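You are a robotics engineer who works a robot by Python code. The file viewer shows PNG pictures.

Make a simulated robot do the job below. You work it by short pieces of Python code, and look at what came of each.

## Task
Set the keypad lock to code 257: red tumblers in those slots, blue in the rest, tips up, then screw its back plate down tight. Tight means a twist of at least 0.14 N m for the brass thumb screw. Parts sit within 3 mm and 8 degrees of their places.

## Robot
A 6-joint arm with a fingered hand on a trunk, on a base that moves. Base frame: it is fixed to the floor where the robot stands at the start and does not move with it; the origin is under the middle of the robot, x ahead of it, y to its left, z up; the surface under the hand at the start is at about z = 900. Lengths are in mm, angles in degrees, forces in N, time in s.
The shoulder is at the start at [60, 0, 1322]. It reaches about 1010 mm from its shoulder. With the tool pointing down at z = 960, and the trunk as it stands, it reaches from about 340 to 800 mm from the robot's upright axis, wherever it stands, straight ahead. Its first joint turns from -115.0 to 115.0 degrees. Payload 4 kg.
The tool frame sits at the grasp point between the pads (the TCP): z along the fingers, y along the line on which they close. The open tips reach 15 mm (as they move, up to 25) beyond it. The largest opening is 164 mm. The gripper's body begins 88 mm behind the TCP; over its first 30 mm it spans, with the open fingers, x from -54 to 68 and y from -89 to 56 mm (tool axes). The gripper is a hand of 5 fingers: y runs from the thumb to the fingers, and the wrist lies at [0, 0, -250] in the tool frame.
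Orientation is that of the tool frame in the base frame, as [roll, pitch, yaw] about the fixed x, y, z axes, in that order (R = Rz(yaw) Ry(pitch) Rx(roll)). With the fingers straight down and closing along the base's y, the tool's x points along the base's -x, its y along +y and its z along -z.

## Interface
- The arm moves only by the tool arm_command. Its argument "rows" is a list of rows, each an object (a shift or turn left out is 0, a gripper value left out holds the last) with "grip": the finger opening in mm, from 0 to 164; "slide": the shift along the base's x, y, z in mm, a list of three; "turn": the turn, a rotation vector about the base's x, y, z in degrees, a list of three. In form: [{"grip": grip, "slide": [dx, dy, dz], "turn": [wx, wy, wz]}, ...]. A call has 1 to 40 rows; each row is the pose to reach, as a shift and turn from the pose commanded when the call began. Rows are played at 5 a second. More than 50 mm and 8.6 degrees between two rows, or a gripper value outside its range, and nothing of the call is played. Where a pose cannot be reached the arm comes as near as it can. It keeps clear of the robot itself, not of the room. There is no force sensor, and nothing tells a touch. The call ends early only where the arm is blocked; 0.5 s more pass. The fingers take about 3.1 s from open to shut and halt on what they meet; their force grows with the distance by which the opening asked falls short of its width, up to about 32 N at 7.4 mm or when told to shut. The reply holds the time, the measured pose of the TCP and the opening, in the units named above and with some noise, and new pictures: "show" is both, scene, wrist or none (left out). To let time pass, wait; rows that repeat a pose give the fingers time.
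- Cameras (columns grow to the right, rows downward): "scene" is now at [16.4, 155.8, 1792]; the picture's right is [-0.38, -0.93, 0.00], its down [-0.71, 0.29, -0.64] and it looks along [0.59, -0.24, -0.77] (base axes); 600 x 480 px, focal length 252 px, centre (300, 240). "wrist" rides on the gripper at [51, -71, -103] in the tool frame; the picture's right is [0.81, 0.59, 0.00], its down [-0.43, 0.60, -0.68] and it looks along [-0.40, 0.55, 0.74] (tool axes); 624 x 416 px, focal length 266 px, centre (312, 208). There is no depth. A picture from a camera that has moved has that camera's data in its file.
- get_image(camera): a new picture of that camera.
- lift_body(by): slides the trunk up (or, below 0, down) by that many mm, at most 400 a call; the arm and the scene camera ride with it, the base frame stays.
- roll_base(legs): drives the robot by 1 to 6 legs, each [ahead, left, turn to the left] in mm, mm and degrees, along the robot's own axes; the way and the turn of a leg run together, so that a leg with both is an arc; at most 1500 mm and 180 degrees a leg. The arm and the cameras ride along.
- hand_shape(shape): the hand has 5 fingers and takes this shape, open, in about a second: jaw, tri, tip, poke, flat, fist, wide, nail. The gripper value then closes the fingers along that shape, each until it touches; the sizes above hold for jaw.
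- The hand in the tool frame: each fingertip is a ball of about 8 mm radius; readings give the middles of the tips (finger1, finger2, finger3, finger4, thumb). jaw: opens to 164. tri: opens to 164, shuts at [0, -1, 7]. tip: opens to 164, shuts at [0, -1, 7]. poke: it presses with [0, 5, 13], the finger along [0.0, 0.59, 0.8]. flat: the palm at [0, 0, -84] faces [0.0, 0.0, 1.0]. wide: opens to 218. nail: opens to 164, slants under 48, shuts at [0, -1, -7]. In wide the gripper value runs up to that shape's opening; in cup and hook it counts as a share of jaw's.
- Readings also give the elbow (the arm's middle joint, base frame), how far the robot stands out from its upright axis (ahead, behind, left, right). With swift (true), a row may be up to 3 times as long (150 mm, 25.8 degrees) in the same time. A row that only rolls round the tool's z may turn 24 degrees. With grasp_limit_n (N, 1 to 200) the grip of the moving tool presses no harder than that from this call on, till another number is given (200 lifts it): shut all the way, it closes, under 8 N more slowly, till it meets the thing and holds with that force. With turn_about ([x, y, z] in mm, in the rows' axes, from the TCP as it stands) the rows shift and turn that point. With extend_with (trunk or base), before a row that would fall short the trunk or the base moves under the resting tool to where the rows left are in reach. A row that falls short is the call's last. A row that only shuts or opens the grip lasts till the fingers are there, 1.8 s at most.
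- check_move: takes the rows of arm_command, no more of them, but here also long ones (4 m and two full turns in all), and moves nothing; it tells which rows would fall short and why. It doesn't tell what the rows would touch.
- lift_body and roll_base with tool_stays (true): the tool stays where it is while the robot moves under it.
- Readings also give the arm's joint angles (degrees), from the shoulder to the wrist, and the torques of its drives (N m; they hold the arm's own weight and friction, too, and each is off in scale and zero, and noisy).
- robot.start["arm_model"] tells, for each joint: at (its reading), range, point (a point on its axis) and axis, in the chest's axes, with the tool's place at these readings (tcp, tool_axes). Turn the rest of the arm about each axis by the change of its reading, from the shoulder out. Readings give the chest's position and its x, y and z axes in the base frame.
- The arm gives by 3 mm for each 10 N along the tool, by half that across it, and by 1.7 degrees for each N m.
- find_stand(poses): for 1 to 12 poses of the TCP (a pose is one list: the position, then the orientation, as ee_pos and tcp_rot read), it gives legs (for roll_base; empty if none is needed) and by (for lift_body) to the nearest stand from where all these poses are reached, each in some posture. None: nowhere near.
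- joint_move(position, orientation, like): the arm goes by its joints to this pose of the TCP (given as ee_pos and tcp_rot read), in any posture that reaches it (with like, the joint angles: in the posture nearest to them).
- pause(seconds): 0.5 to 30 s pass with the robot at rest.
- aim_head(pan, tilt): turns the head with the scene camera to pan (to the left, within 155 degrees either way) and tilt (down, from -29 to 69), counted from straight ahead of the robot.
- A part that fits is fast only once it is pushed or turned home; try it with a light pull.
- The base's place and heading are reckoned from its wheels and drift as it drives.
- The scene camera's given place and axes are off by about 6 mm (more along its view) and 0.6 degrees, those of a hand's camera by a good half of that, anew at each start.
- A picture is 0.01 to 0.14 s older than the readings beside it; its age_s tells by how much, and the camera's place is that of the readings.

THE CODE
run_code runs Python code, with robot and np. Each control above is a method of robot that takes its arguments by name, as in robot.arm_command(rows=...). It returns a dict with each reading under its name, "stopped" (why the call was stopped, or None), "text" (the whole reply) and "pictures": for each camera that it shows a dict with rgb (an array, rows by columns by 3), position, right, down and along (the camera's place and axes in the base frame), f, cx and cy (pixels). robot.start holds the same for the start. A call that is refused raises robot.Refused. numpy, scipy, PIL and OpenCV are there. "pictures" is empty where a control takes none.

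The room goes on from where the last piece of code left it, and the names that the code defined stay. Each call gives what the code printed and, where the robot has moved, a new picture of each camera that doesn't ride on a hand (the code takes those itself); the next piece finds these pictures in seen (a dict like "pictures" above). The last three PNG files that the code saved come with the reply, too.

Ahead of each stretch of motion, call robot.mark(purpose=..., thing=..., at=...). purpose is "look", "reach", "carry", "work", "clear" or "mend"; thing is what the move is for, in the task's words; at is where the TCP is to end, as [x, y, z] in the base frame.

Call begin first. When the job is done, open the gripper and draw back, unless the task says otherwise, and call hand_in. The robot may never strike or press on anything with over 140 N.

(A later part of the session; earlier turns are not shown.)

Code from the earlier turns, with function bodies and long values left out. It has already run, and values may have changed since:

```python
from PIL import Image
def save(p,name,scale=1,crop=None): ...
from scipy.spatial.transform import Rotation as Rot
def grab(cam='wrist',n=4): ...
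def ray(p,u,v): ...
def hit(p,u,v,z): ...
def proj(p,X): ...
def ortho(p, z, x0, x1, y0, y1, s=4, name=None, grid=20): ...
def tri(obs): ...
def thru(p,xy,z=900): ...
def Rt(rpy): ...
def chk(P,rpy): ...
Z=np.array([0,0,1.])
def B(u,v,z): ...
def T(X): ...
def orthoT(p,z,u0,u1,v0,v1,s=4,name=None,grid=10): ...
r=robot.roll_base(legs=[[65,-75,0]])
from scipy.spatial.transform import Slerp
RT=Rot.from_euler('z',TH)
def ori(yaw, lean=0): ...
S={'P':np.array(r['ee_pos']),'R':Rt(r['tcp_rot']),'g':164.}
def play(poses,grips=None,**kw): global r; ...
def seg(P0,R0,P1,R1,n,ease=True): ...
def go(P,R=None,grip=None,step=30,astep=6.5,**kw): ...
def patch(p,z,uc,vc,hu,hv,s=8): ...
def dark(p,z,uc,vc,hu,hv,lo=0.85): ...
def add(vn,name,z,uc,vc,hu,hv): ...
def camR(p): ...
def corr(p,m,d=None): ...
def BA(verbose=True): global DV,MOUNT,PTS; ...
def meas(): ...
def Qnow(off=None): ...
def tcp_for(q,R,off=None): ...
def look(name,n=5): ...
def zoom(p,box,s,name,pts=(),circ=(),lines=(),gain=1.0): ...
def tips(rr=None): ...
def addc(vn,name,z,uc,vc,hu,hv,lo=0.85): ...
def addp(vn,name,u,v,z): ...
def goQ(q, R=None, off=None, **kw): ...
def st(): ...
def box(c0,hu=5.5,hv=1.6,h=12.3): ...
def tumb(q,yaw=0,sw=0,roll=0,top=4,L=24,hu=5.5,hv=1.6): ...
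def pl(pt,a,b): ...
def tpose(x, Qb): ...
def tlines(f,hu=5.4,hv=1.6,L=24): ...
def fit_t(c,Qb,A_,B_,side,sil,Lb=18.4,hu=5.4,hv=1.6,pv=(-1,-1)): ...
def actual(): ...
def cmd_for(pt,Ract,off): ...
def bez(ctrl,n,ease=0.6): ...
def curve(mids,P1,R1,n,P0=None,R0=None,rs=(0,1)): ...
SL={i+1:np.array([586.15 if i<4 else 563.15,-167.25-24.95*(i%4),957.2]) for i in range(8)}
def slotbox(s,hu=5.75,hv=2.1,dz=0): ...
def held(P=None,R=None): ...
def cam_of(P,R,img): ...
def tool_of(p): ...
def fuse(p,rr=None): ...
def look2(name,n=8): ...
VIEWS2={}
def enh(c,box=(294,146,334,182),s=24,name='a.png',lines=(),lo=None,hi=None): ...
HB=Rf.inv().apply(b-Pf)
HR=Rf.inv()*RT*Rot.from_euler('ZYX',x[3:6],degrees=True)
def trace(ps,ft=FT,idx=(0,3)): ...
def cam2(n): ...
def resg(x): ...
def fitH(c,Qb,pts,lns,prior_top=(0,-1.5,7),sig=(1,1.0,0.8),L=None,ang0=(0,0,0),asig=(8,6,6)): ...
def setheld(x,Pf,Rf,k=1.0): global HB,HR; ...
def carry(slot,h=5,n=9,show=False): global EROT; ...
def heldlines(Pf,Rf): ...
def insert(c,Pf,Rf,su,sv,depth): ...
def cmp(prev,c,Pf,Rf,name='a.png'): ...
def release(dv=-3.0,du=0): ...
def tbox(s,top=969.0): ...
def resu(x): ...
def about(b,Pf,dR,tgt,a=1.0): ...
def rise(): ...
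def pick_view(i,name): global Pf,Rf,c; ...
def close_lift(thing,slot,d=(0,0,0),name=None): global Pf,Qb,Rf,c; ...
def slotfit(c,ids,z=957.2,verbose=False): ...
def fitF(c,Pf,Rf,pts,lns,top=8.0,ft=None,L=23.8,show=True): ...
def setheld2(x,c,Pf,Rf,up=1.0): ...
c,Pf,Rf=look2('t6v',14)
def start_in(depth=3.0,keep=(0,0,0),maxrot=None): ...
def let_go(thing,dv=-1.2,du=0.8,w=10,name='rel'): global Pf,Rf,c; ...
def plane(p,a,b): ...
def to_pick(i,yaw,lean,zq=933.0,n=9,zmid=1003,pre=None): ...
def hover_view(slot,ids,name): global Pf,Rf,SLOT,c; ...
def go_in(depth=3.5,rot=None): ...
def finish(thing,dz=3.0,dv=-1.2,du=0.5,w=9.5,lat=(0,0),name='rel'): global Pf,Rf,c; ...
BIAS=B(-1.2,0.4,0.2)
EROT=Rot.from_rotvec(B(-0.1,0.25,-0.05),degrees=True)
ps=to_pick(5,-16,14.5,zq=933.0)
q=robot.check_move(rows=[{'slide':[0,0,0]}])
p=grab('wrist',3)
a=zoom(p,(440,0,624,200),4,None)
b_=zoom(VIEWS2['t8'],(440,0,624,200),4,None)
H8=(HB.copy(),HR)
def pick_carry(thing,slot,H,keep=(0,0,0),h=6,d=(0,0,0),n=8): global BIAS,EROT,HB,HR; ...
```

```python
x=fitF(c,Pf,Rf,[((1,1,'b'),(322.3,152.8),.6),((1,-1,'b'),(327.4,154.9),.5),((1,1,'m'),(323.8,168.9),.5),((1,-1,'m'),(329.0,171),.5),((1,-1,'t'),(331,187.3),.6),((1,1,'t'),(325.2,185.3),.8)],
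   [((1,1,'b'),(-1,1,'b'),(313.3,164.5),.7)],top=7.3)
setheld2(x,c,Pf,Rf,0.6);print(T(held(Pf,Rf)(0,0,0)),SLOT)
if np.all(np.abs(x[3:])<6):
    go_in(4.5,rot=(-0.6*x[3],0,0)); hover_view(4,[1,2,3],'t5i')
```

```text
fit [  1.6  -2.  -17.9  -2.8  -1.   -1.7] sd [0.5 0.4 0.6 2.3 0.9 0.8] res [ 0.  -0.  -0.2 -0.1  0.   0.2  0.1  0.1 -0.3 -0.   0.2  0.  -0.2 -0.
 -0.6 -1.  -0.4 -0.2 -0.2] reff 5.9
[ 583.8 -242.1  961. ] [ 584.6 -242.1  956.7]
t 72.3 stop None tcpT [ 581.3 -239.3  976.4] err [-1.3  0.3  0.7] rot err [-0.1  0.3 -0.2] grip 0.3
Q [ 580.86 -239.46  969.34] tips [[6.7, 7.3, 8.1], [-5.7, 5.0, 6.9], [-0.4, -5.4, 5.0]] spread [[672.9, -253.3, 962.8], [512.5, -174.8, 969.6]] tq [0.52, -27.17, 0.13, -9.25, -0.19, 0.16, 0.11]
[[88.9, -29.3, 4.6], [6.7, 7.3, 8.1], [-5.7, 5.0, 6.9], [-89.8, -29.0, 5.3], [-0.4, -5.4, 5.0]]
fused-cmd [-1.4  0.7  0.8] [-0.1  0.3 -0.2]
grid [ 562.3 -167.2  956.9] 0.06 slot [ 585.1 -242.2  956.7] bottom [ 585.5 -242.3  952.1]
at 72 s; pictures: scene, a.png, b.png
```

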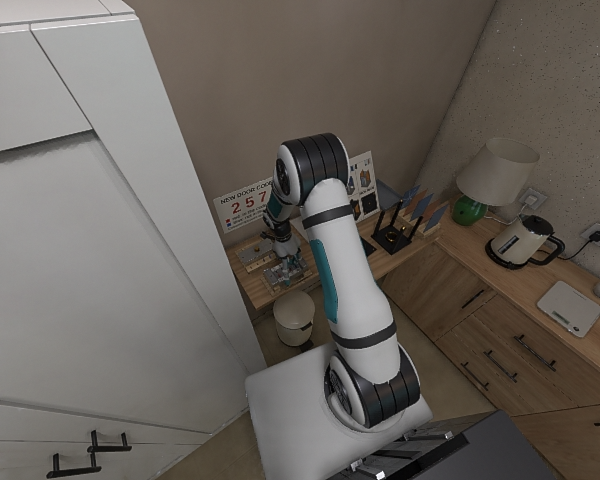

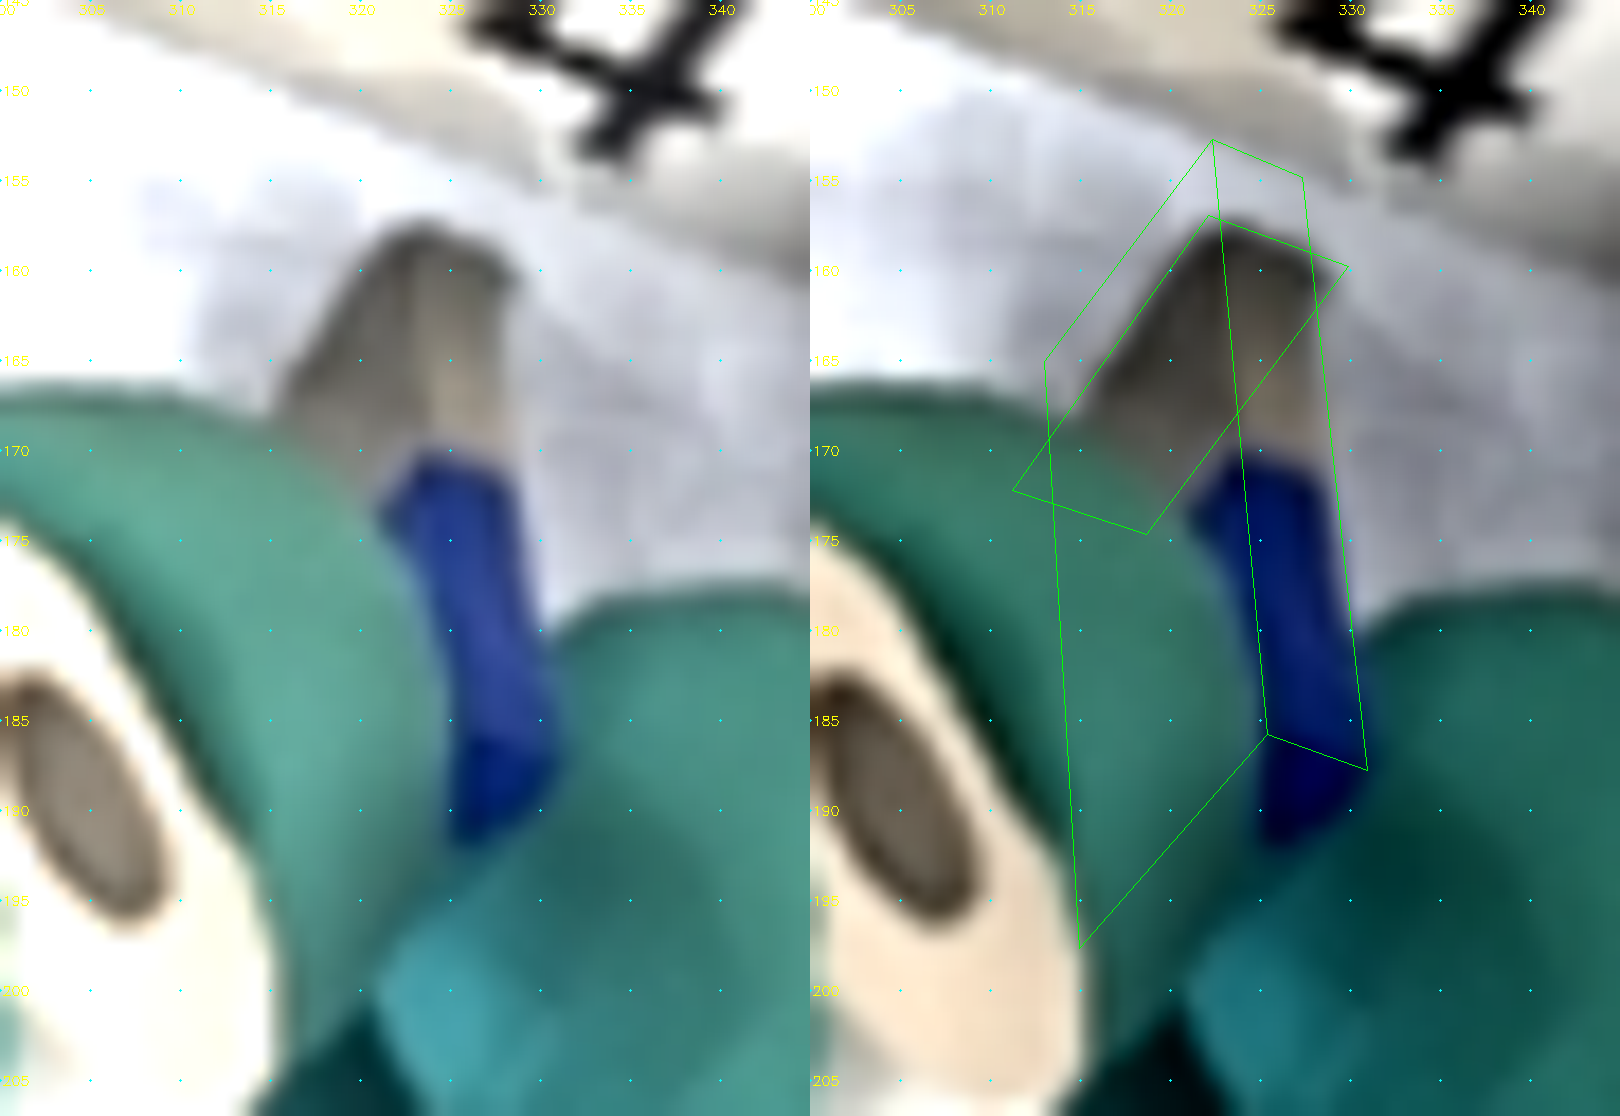

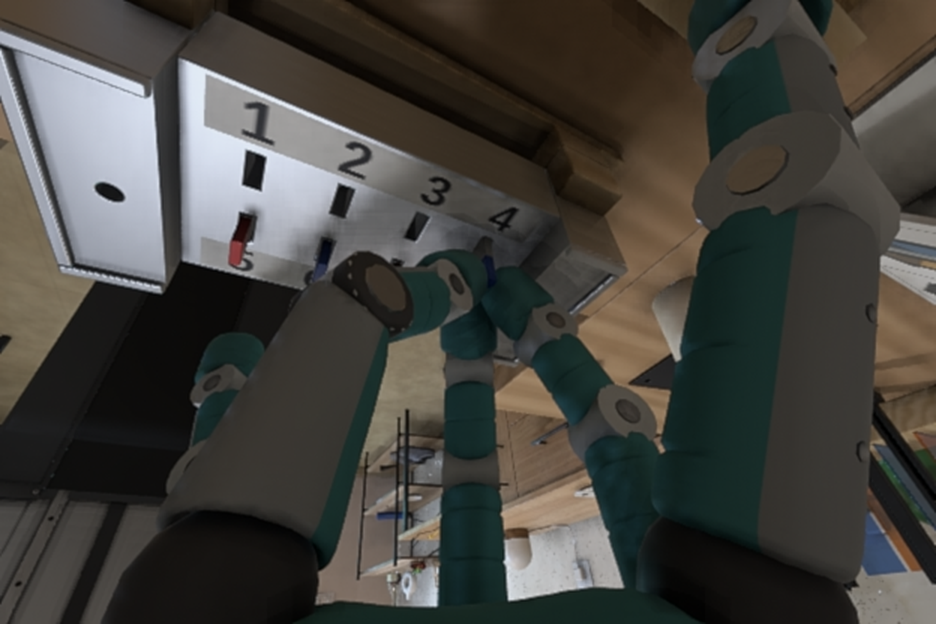

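```python
finish('blue tumbler',1.5,dv=-0.5,du=1.0,w=9)
```

```text
t 72.8 stop None tcpT [ 582.3 -239.4  976.3] err [-0.3  0.2  2.1] rot err [-0.1  0.3 -0.2] grip 0.3
Q [ 581.86 -239.58  969.24] tips [[6.7, 7.3, 8.1], [-5.7, 5.0, 6.9], [-0.4, -5.4, 5.0]] spread [[673.9, -253.4, 962.7], [513.5, -174.9, 969.5]] tq [0.88, -26.3, 0.08, -9.82, 0.02, 0.35, 0.01]
t 74.5 stop None tcpT [ 582.4 -239.8  976.3] err [-1.1  0.4  0.1] rot err [-0.1  0.3 -0.2] grip 7.7
Q [ 581.99 -239.91  969.24] tips [[9.7, 10.9, 7.4], [-8.3, 8.8, 6.5], [-0.7, -8.6, 4.5]] spread [[674.4, -254.5, 962.1], [513.2, -173.1, 971.1]] tq [0.63, -26.29, 0.22, -9.52, -0.15, 0.32, 0.04]
[[89.6, -28.9, 5.2], [9.7, 10.9, 7.4], [-8.3, 8.8, 6.5], [-91.2, -30.4, 3.5], [-0.7, -8.6, 4.5]]
fused-cmd [-1.1  0.5  0.5] [-0.1  0.3 -0.1]
at 75 s; pictures: scene, a.png
```

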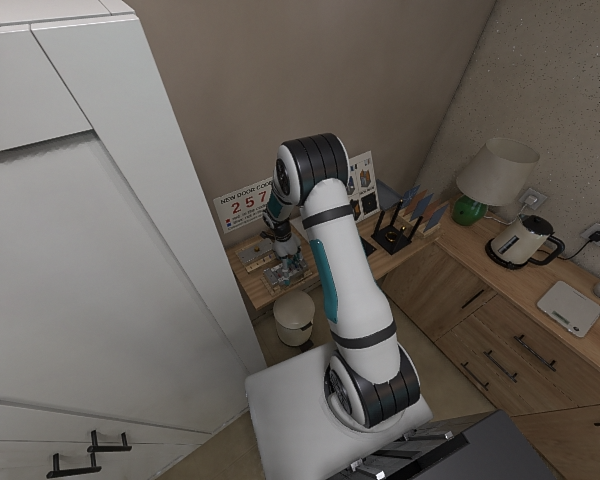

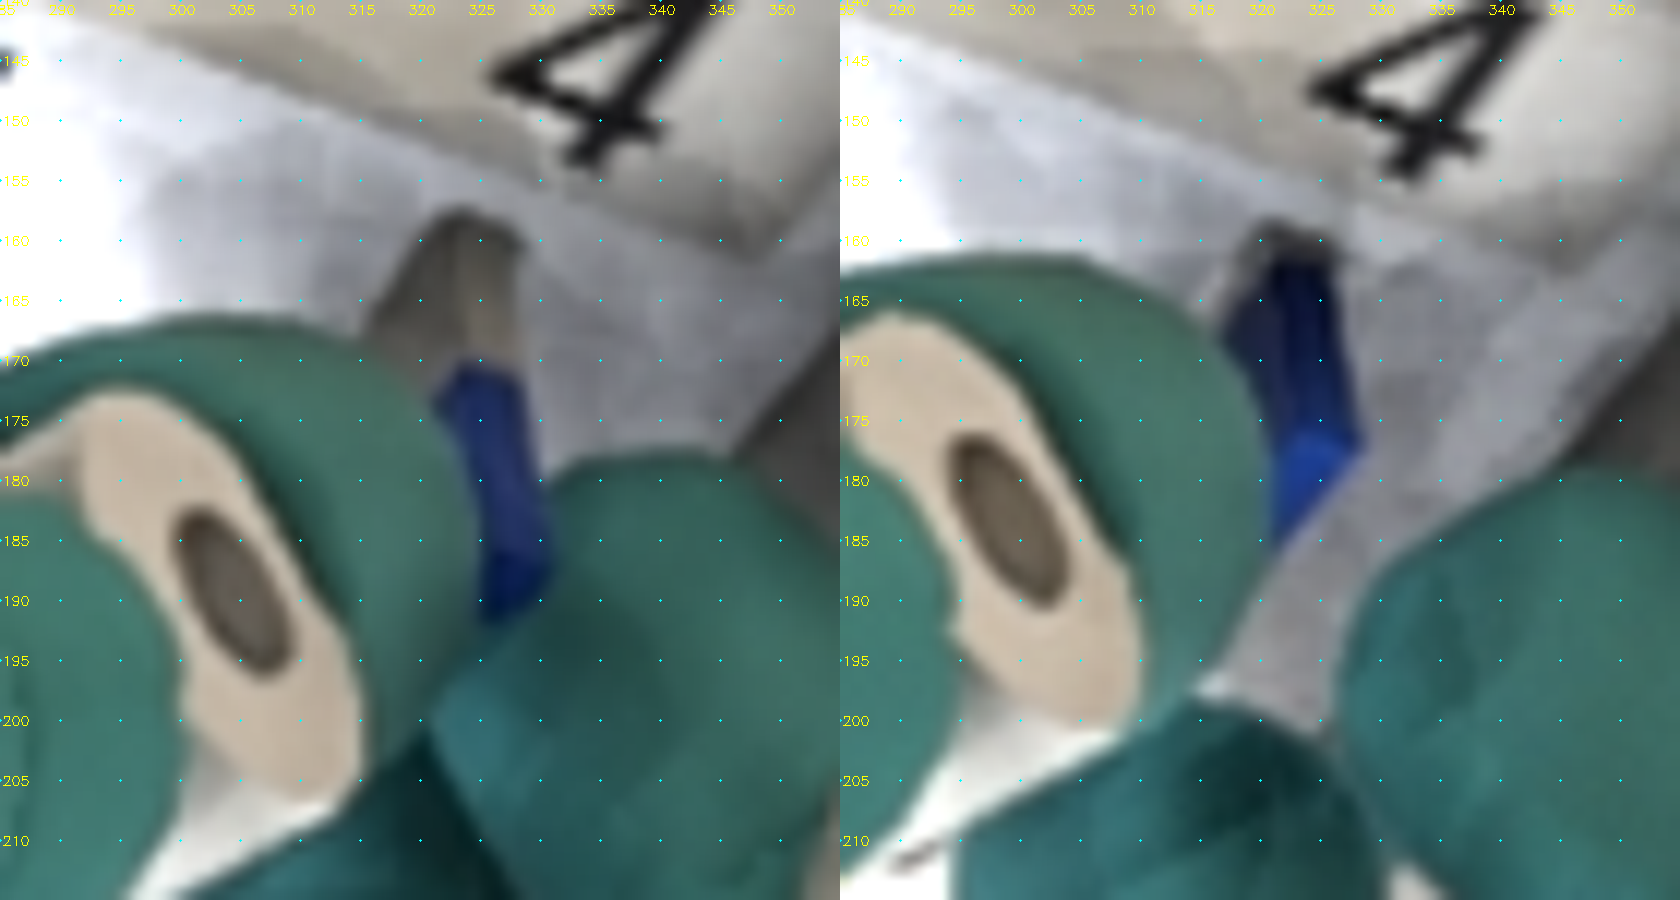

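```python
H5=(HB.copy(),HR)
BIAS=B(-1.4,0.7,0.4);EROT=Rot.from_rotvec(B(-0.05,0.2,-0.1),degrees=True)
ps=to_pick(4,-29,6,zq=933.2);trace(ps[-9:])
robot.mark(purpose='reach',thing='blue tumbler',at=list(ps[-1][0]))
play(ps,[9]+[14]*(len(ps)-1));st()
pick_view(4,'t4')
```

```text
[ 631.  -216.2  999.1] [[746.0, -234.0, 1006.0], [550.0, -134.0, 1015.0]]
[ 646.2 -208.1  995.4] [[761.0, -227.0, 1002.0], [566.0, -125.0, 1013.0]]
[ 659.7 -200.9  989.2] [[774.0, -221.0, 995.0], [580.0, -118.0, 1008.0]]
[ 670.3 -195.2  980.6] [[785.0, -216.0, 987.0], [592.0, -112.0, 1001.0]]
[ 676.8 -191.8  969.7] [[791.0, -213.0, 976.0], [598.0, -108.0, 991.0]]
[ 678.9 -190.6  957.2] [[793.0, -212.0, 963.0], [600.0, -107.0, 978.0]]
[ 678.9 -190.6  946.2] [[793.0, -212.0, 952.0], [600.0, -107.0, 967.0]]
[ 678.9 -190.6  938.2] [[793.0, -212.0, 944.0], [600.0, -107.0, 959.0]]
[ 678.9 -190.6  933.2] [[793.0, -212.0, 939.0], [600.0, -107.0, 954.0]]
t 78.0 stop None tcpT [ 675.9 -189.3  941. ] err [-2.2  1.2  0.9] rot err [-0.1  0.3  0.1] grip 14.4
Q [ 675.62 -188.46  933.99] tips [[9.0, 11.5, 6.4], [-9.3, 12.1, 5.8], [0.2, -14.5, 5.7]] spread [[788.0, -211.5, 935.7], [598.4, -105.1, 957.3]] tq [0.62, -31.01, 0.02, -10.65, -0.11, 0.17, 0.06]
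fused-cmd [-2.3  1.1  1.4] [-0.1  0.3  0.1]
pinch [ 677.9 -190.3  934.2]
at 78 s; pictures: scene, a.png, b.png
```

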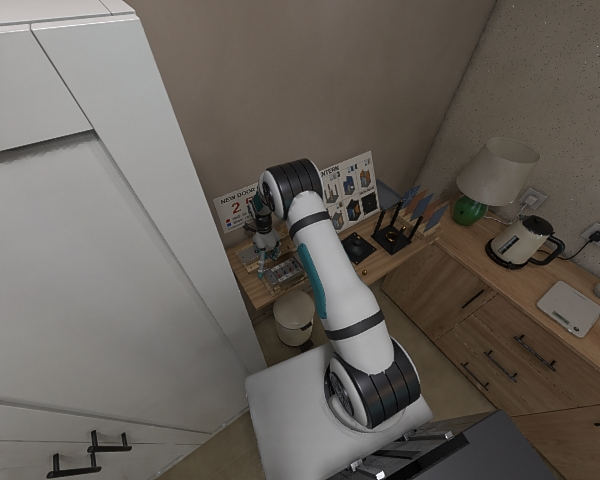

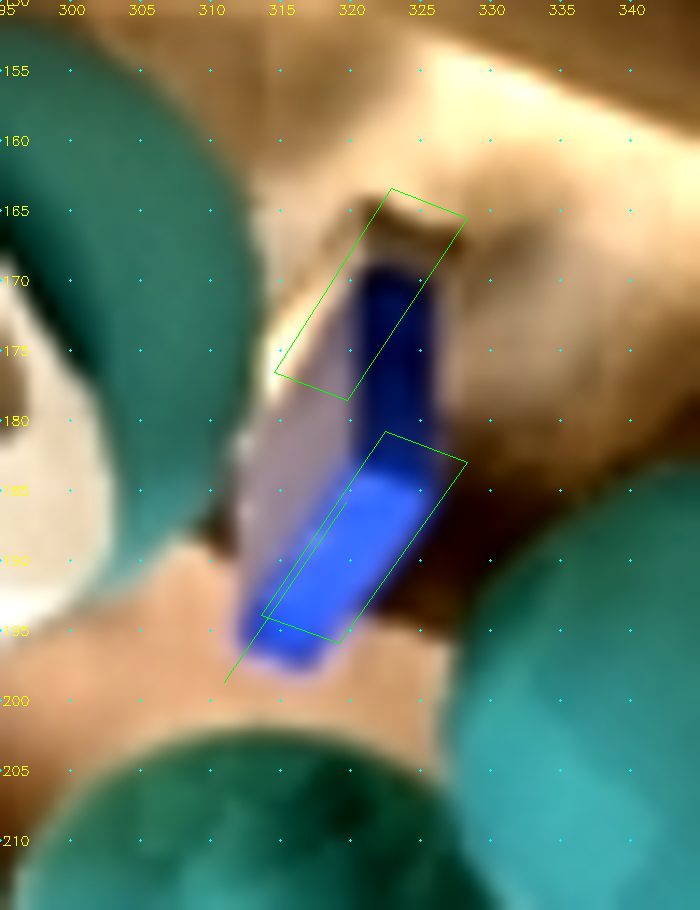

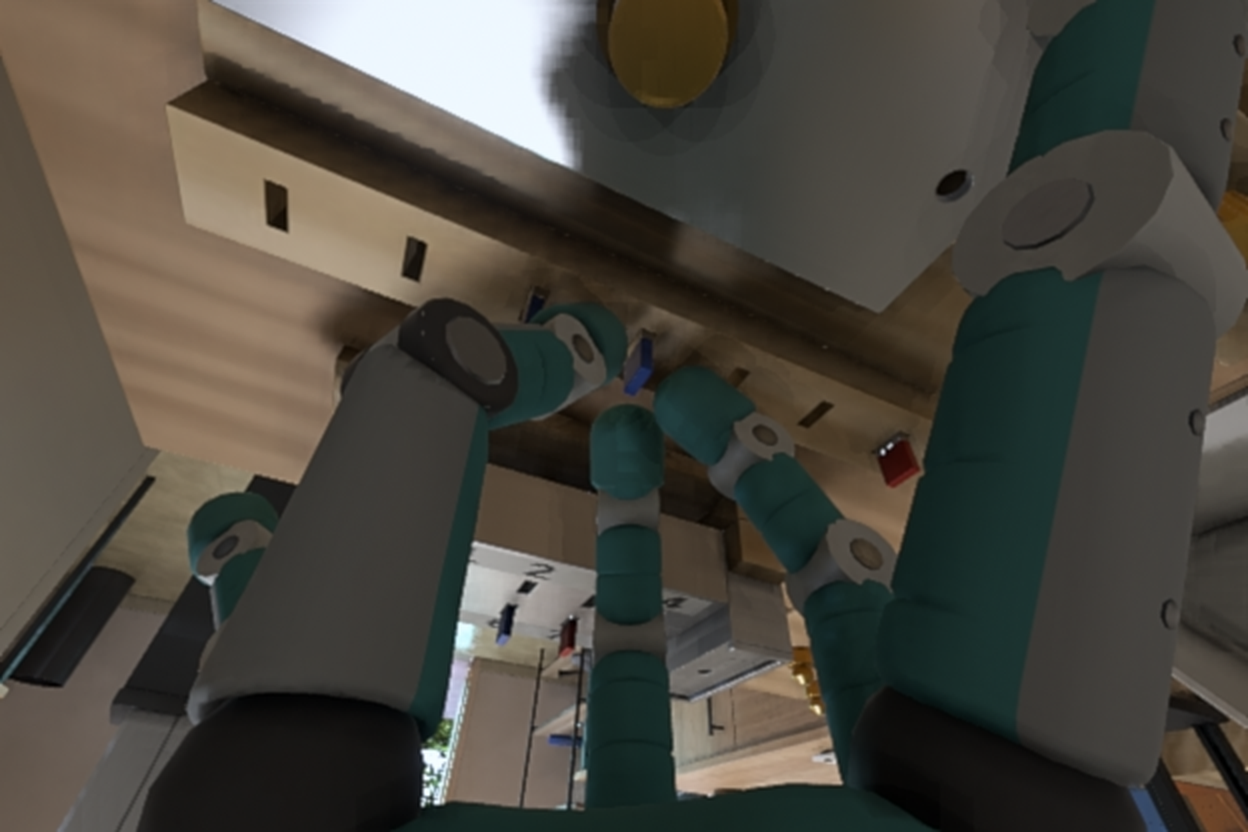

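```python
print('plate hole',T(hit(c,954/2,185/2,924.8)),r['fingertips'])
setheld(np.array([1.0,-0.8,-16.8,2,3,5.5]),None,EROT*S['R'])
pick_carry('blue tumbler',1,(HB,HR),keep=(0,-1,2),n=7)
hover_view(1,[2,3],'t4v')
```

```text
plate hole [ 746.  -229.3  924.8] [[108.9, -34.5, -6.6], [9.0, 11.5, 6.4], [-9.3, 12.1, 5.8], [-109.6, -35.9, -8.1], [0.2, -14.5, 5.7]]
[[674.0, -190.0, 977.0], [660.0, -187.0, 986.0], [641.0, -182.0, 990.0], [620.0, -177.0, 988.0], [602.0, -172.0, 981.0], [590.0, -169.0, 972.0], [585.0, -168.0, 963.0]] [ 673.7 -186.6  979.6]
t 81.2 stop None tcpT [ 580.4 -164.   986.3] err [-1.4  0.9  0.8] rot err [-0.1  0.3  0.1] grip 0.7
Q [ 580.66 -163.56  979.25] tips [[4.8, 7.2, 6.6], [-4.0, 5.3, 6.0], [-0.1, -7.2, 4.6]] spread [[678.9, -186.0, 981.9], [516.5, -91.1, 980.4]] tq [0.46, -24.24, 0.06, -9.22, 0.1, 0.09, 0.09]
[[95.8, -31.9, 2.4], [4.8, 7.2, 6.6], [-4.0, 5.3, 6.0], [-92.3, -30.1, 3.7], [-0.1, -7.2, 4.6]]
fused-cmd [-1.1  0.7  1.2] [-0.1  0.3  0.1]
grid [ 562.6 -167.7  956.6] 0.0 slot [ 585.6 -167.6  956.7] bottom [ 585.6 -167.5  963.1]
at 81 s; pictures: scene, a.png, b.png
```

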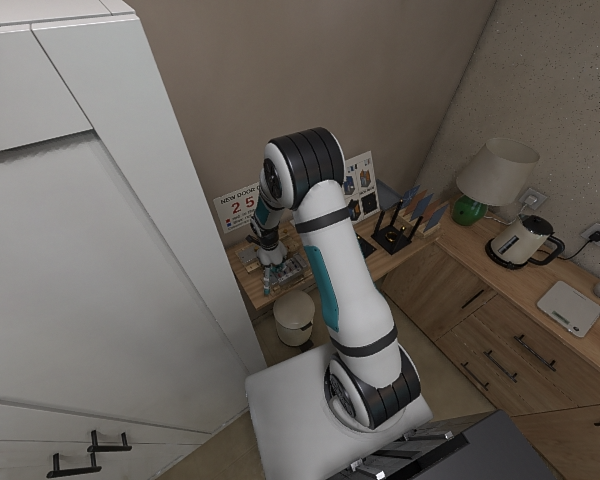

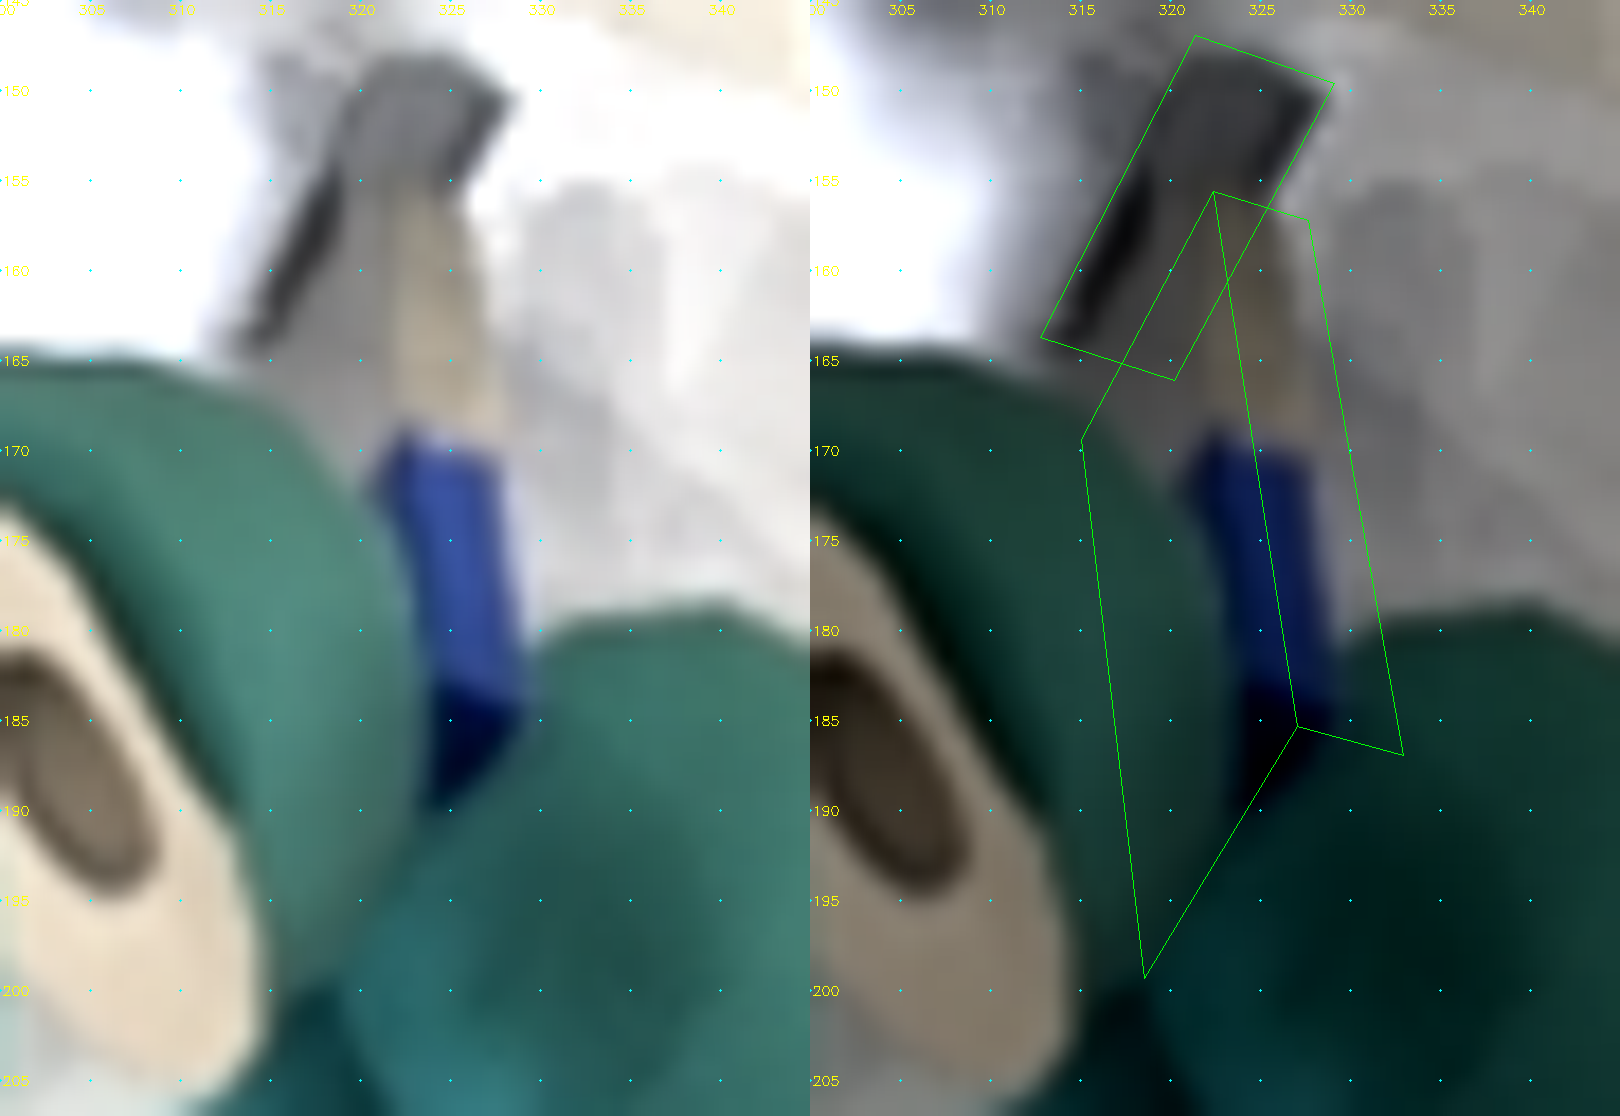

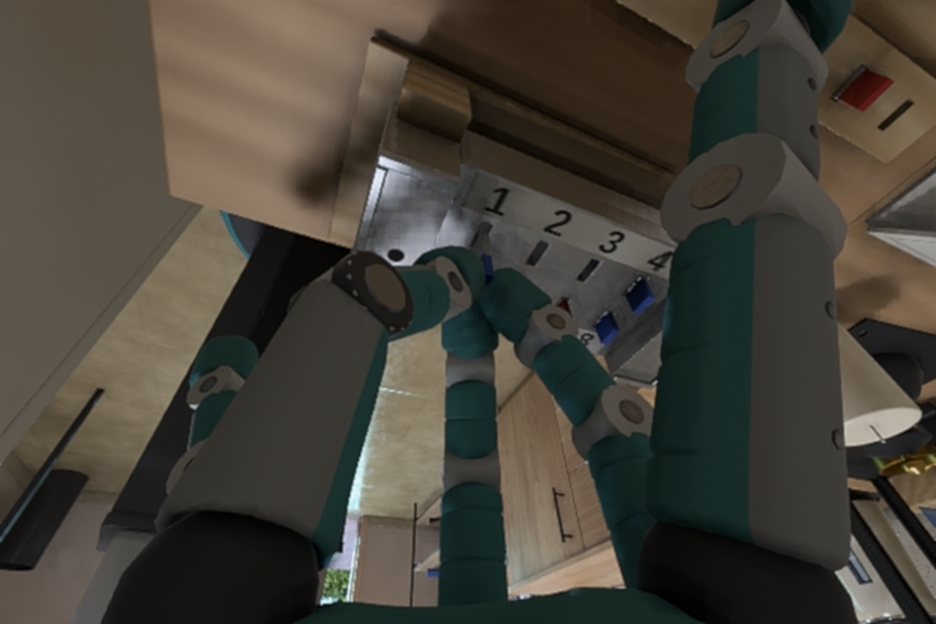

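```python
x=fitF(c,Pf,Rf,[((1,1,'b'),(321,154.4),.6),((1,-1,'b'),(326,156.2),.6),((1,1,'m'),(322.7,168.3),.5),((1,-1,'m'),(328.0,170),.5),((1,-1,'t'),(329.8,184.2),.5),((1,1,'t'),(324,182.3),.5)],
   [((1,1,'b'),(-1,1,'b'),(315.3,164.3),1.),((1,1,'m'),(-1,1,'m'),(320.3,172),.6)],top=6.8)
setheld2(x,c,Pf,Rf,0.6);print(T(held(Pf,Rf)(0,0,0)),SLOT)
if np.all(np.abs(x[3:])<6):
    go_in(4.5,rot=(-0.5*x[3],0,0)); hover_view(1,[2,3],'t4i')
```

```text
fit [  2.3  -0.7 -16.9  -2.4   0.3  -0.5] sd [0.5 0.3 0.8 2.4 0.8 0.7] res [-0.  -0.1  0.3  0.2 -0.4 -0.3  0.   0.3  0.1  0.2  0.  -0.1  0.1  0.2
  0.5 -0.3  0.1 -0.3  0.1 -0. ] reff 6.1
[ 586.1 -166.1  963.5] [ 585.6 -167.6  956.7]
t 82.3 stop None tcpT [ 580.2 -167.5  975.2] err [-0.9 -0.8  0.9] rot err [ 0.   0.3 -0. ] grip 0.9
Q [ 580.51 -166.99  968.15] tips [[5.6, 7.7, 5.7], [-4.0, 5.3, 6.0], [-0.1, -7.2, 4.6]] spread [[679.1, -187.6, 970.7], [515.4, -97.3, 969.3]] tq [0.7, -24.73, 0.01, -9.27, 0.0, 0.26, 0.08]
[[95.8, -31.9, 2.4], [5.6, 7.7, 5.7], [-4.0, 5.3, 6.0], [-91.2, -29.0, 4.0], [-0.1, -7.2, 4.6]]
fused-cmd [-1.6 -0.8  1.6] [-0.   0.4 -0.1]
grid [ 561.3 -169.5  956.1] 0.27 slot [ 584.7 -169.1  956.7] bottom [ 584.9 -169.2  952.5]
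at 82 s; pictures: scene, a.png, b.png
```

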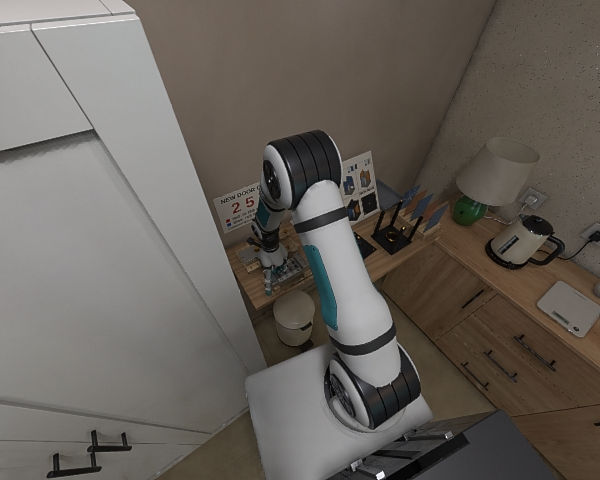

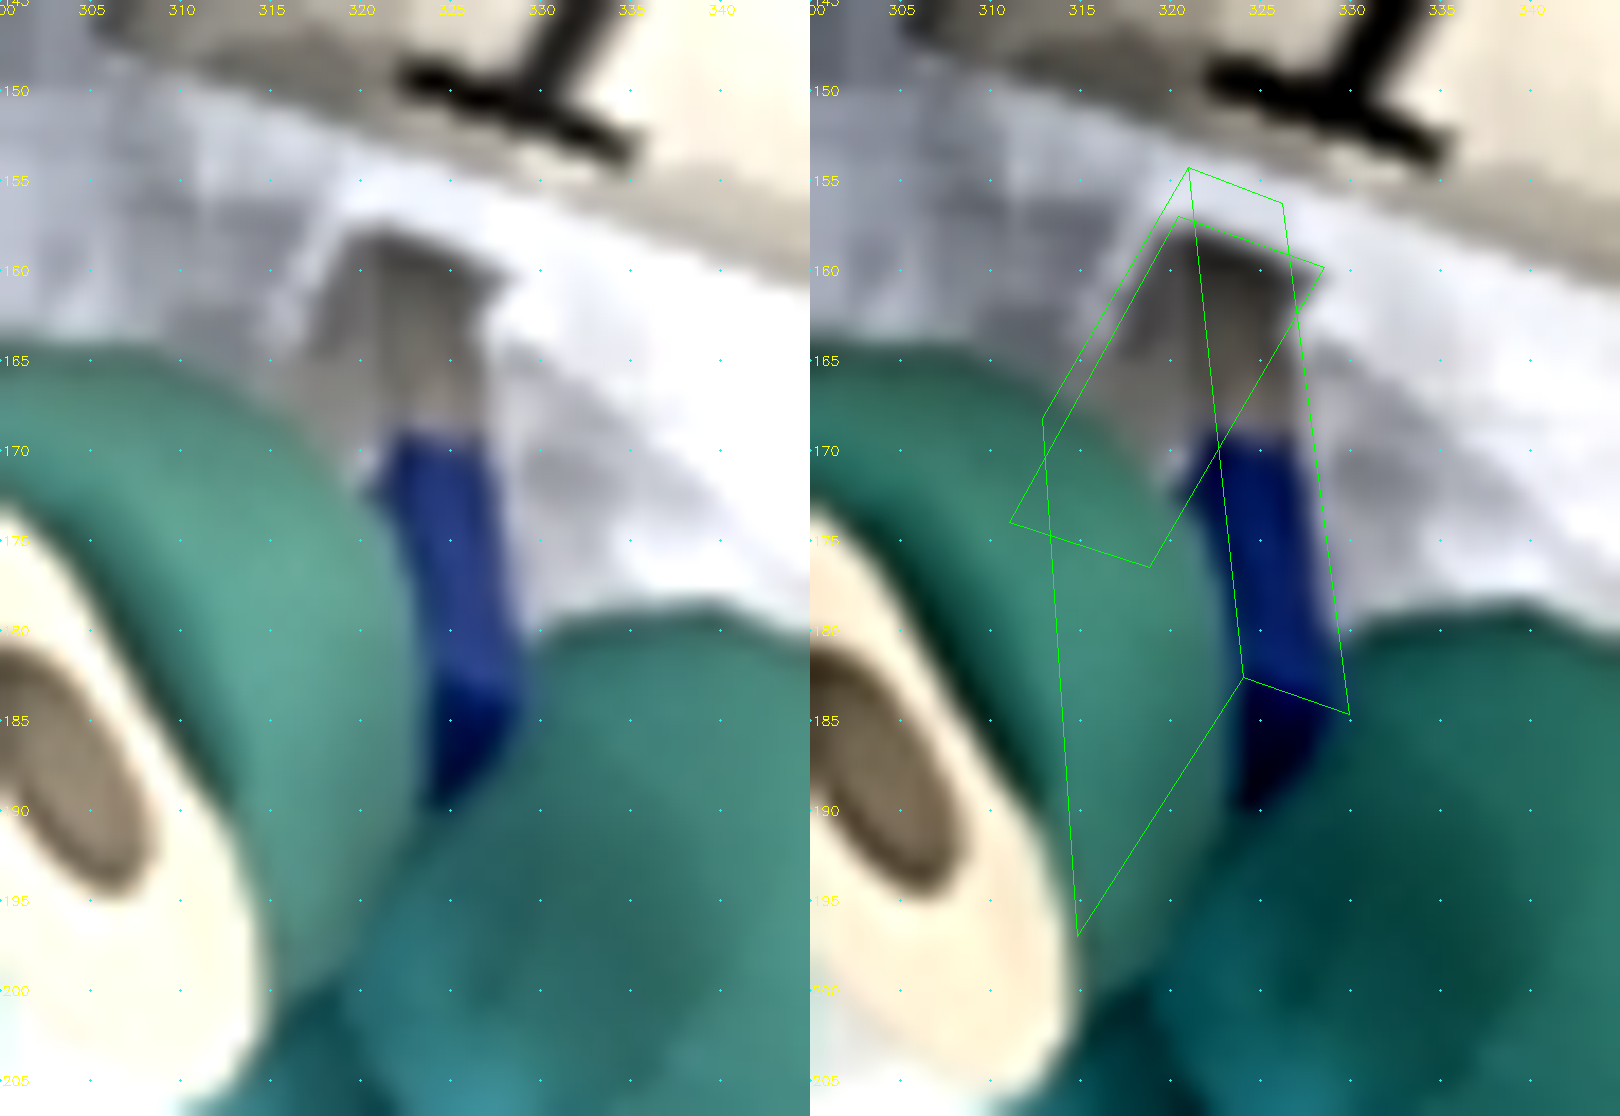

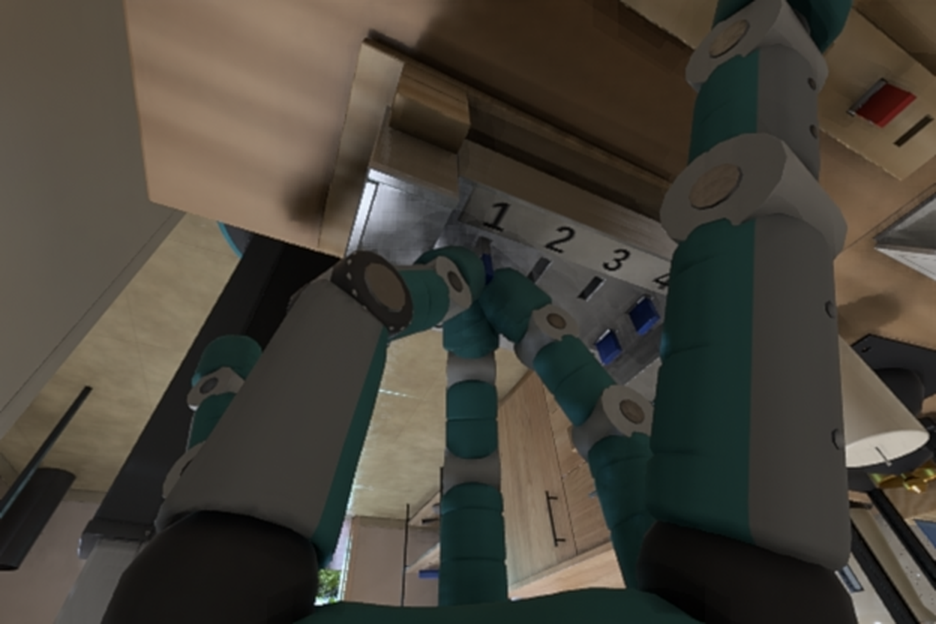

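```python
finish('blue tumbler',2.0,dv=-1.8,du=1.2,w=9)
```

```text
t 83.0 stop None tcpT [ 581.  -165.6  974.8] err [-0.2  1.   2.5] rot err [-0.2  0.3 -0.1] grip 0.8
Q [ 581.23 -165.13  967.75] tips [[5.8, 5.4, 6.3], [-3.4, 5.2, 6.2], [0.2, -7.1, 5.5]] spread [[679.8, -185.9, 970.3], [517.5, -96.6, 967.9]] tq [0.84, -22.95, 0.02, -7.04, -0.01, 0.28, 0.01]
t 85.0 stop None tcpT [ 581.  -168.   975.8] err [-1.3  0.4  1.5] rot err [-0.2  0.2 -0.1] grip 10.2
Q [ 581.32 -167.6   968.75] tips [[9.2, 9.8, 5.4], [-6.0, 10.1, 6.0], [0.2, -12.6, 6.0]] spread [[682.1, -189.1, 973.1], [516.5, -96.0, 968.8]] tq [0.63, -23.11, 0.06, -7.19, 0.02, 0.61, 0.01]
[[98.1, -32.2, 0.9], [9.2, 9.8, 5.4], [-6.0, 10.1, 6.0], [-91.9, -30.6, 4.6], [0.2, -12.6, 6.0]]
fused-cmd [-0.9  0.9  1.9] [-0.2  0.2 -0.2]
at 85 s; pictures: scene, a.png
```

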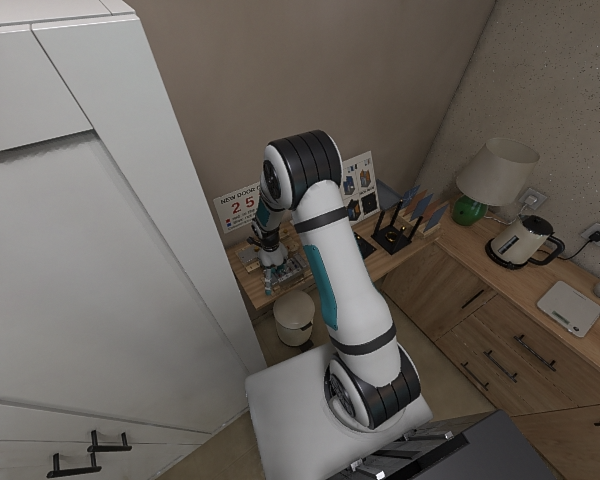

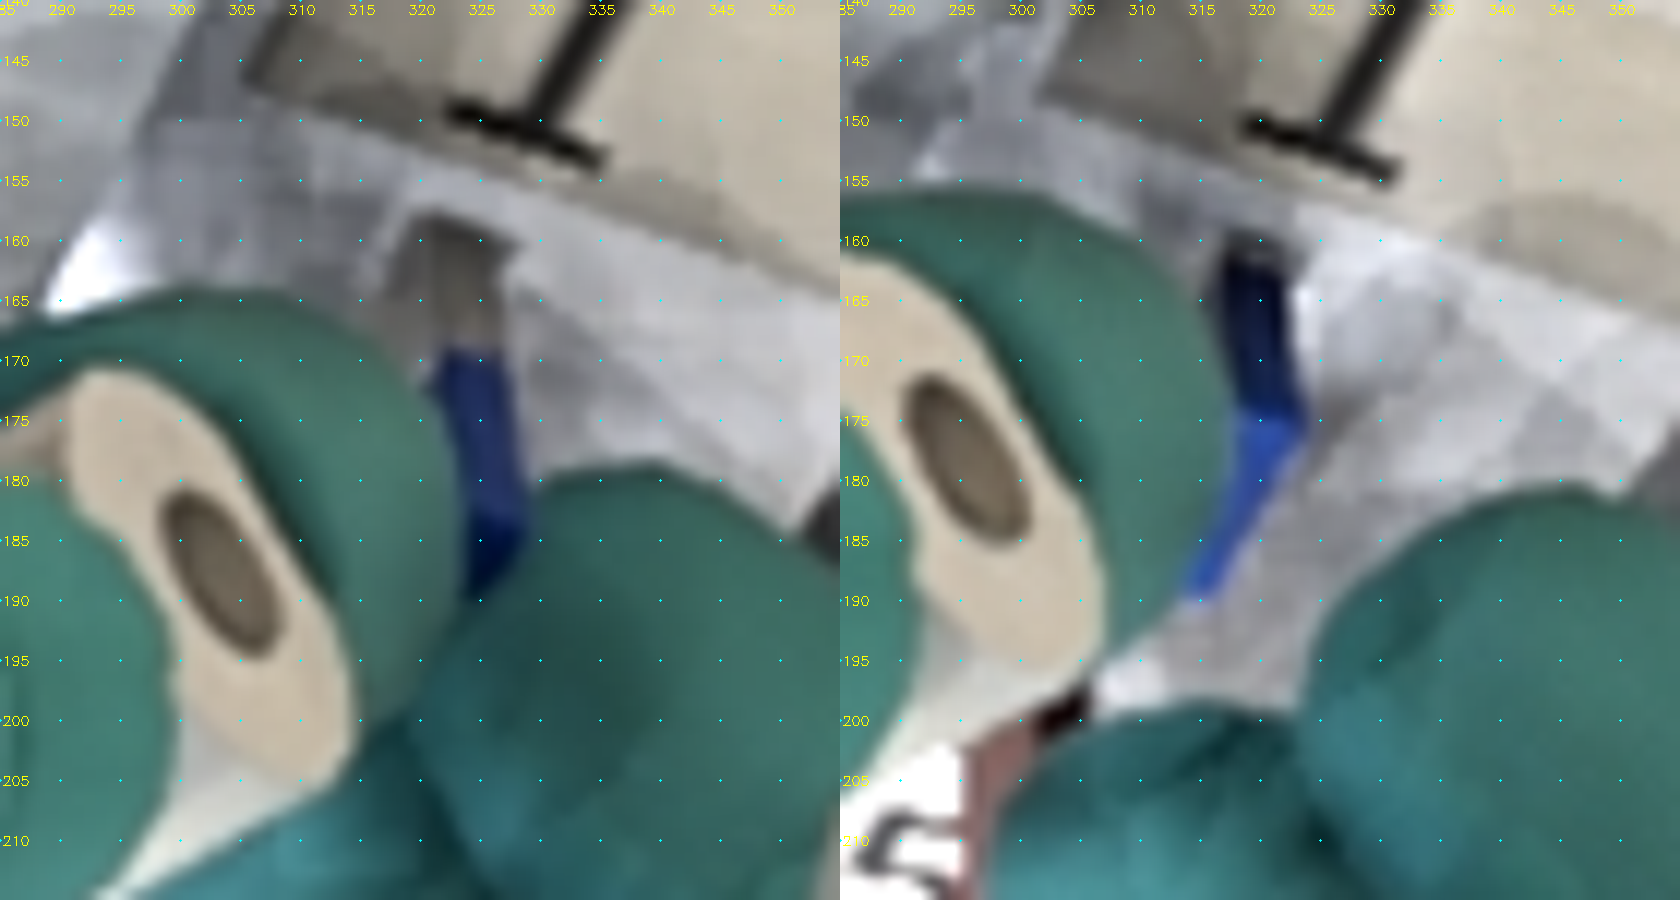

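```python
H4=(HB.copy(),HR)
BIAS=B(-1.4,0.8,0.2);EROT=Rot.from_rotvec(B(-0.05,0.25,-0.1),degrees=True)
ps=to_pick(7,-25,14,zq=933.6);trace(ps[-7:])
robot.mark(purpose='reach',thing='red tumbler',at=list(ps[-1][0]))
play(ps,[9]+[14]*(len(ps)-1));st();print(r['fingertips'])
pick_view(7,'t7')
```

```text
[ 659.5 -257.9  988.6] [[775.0, -273.0, 984.0], [579.0, -179.0, 1017.0]]
[ 670.  -270.3  980.3] [[785.0, -285.0, 972.0], [590.0, -192.0, 1012.0]]
[ 676.6 -278.   969.8] [[792.0, -292.0, 960.0], [596.0, -200.0, 1003.0]]
[ 678.7 -280.5  957.6] [[794.0, -294.0, 947.0], [598.0, -203.0, 991.0]]
[ 678.7 -280.5  946.6] [[794.0, -294.0, 936.0], [598.0, -203.0, 980.0]]
[ 678.7 -280.5  938.6] [[794.0, -294.0, 928.0], [598.0, -203.0, 972.0]]
[ 678.7 -280.5  933.6] [[794.0, -294.0, 923.0], [598.0, -203.0, 967.0]]
t 88.5 stop None tcpT [ 676.9 -281.9  941.9] err [-2.  -1.2  1. ] rot err [ 0.1  0.2 -0.1] grip 14.6
Q [ 675.61 -280.95  935.01] tips [[8.6, 11.7, 7.7], [-10.3, 12.4, 7.0], [-0.4, -14.7, 5.6]] spread [[793.1, -297.2, 924.0], [594.9, -200.7, 974.4]] tq [0.45, -34.06, 0.09, -11.5, -0.07, 0.36, 0.03]
[[112.6, -35.5, -10.7], [8.6, 11.7, 7.7], [-10.3, 12.4, 7.0], [-113.5, -36.8, -11.6], [-0.4, -14.7, 5.6]]
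fused-cmd [-1.9 -0.9  0.9] [ 0.   0.2 -0. ]
pinch [ 678.2 -282.2  934.3]
at 88 s; pictures: scene, a.png, b.png
```

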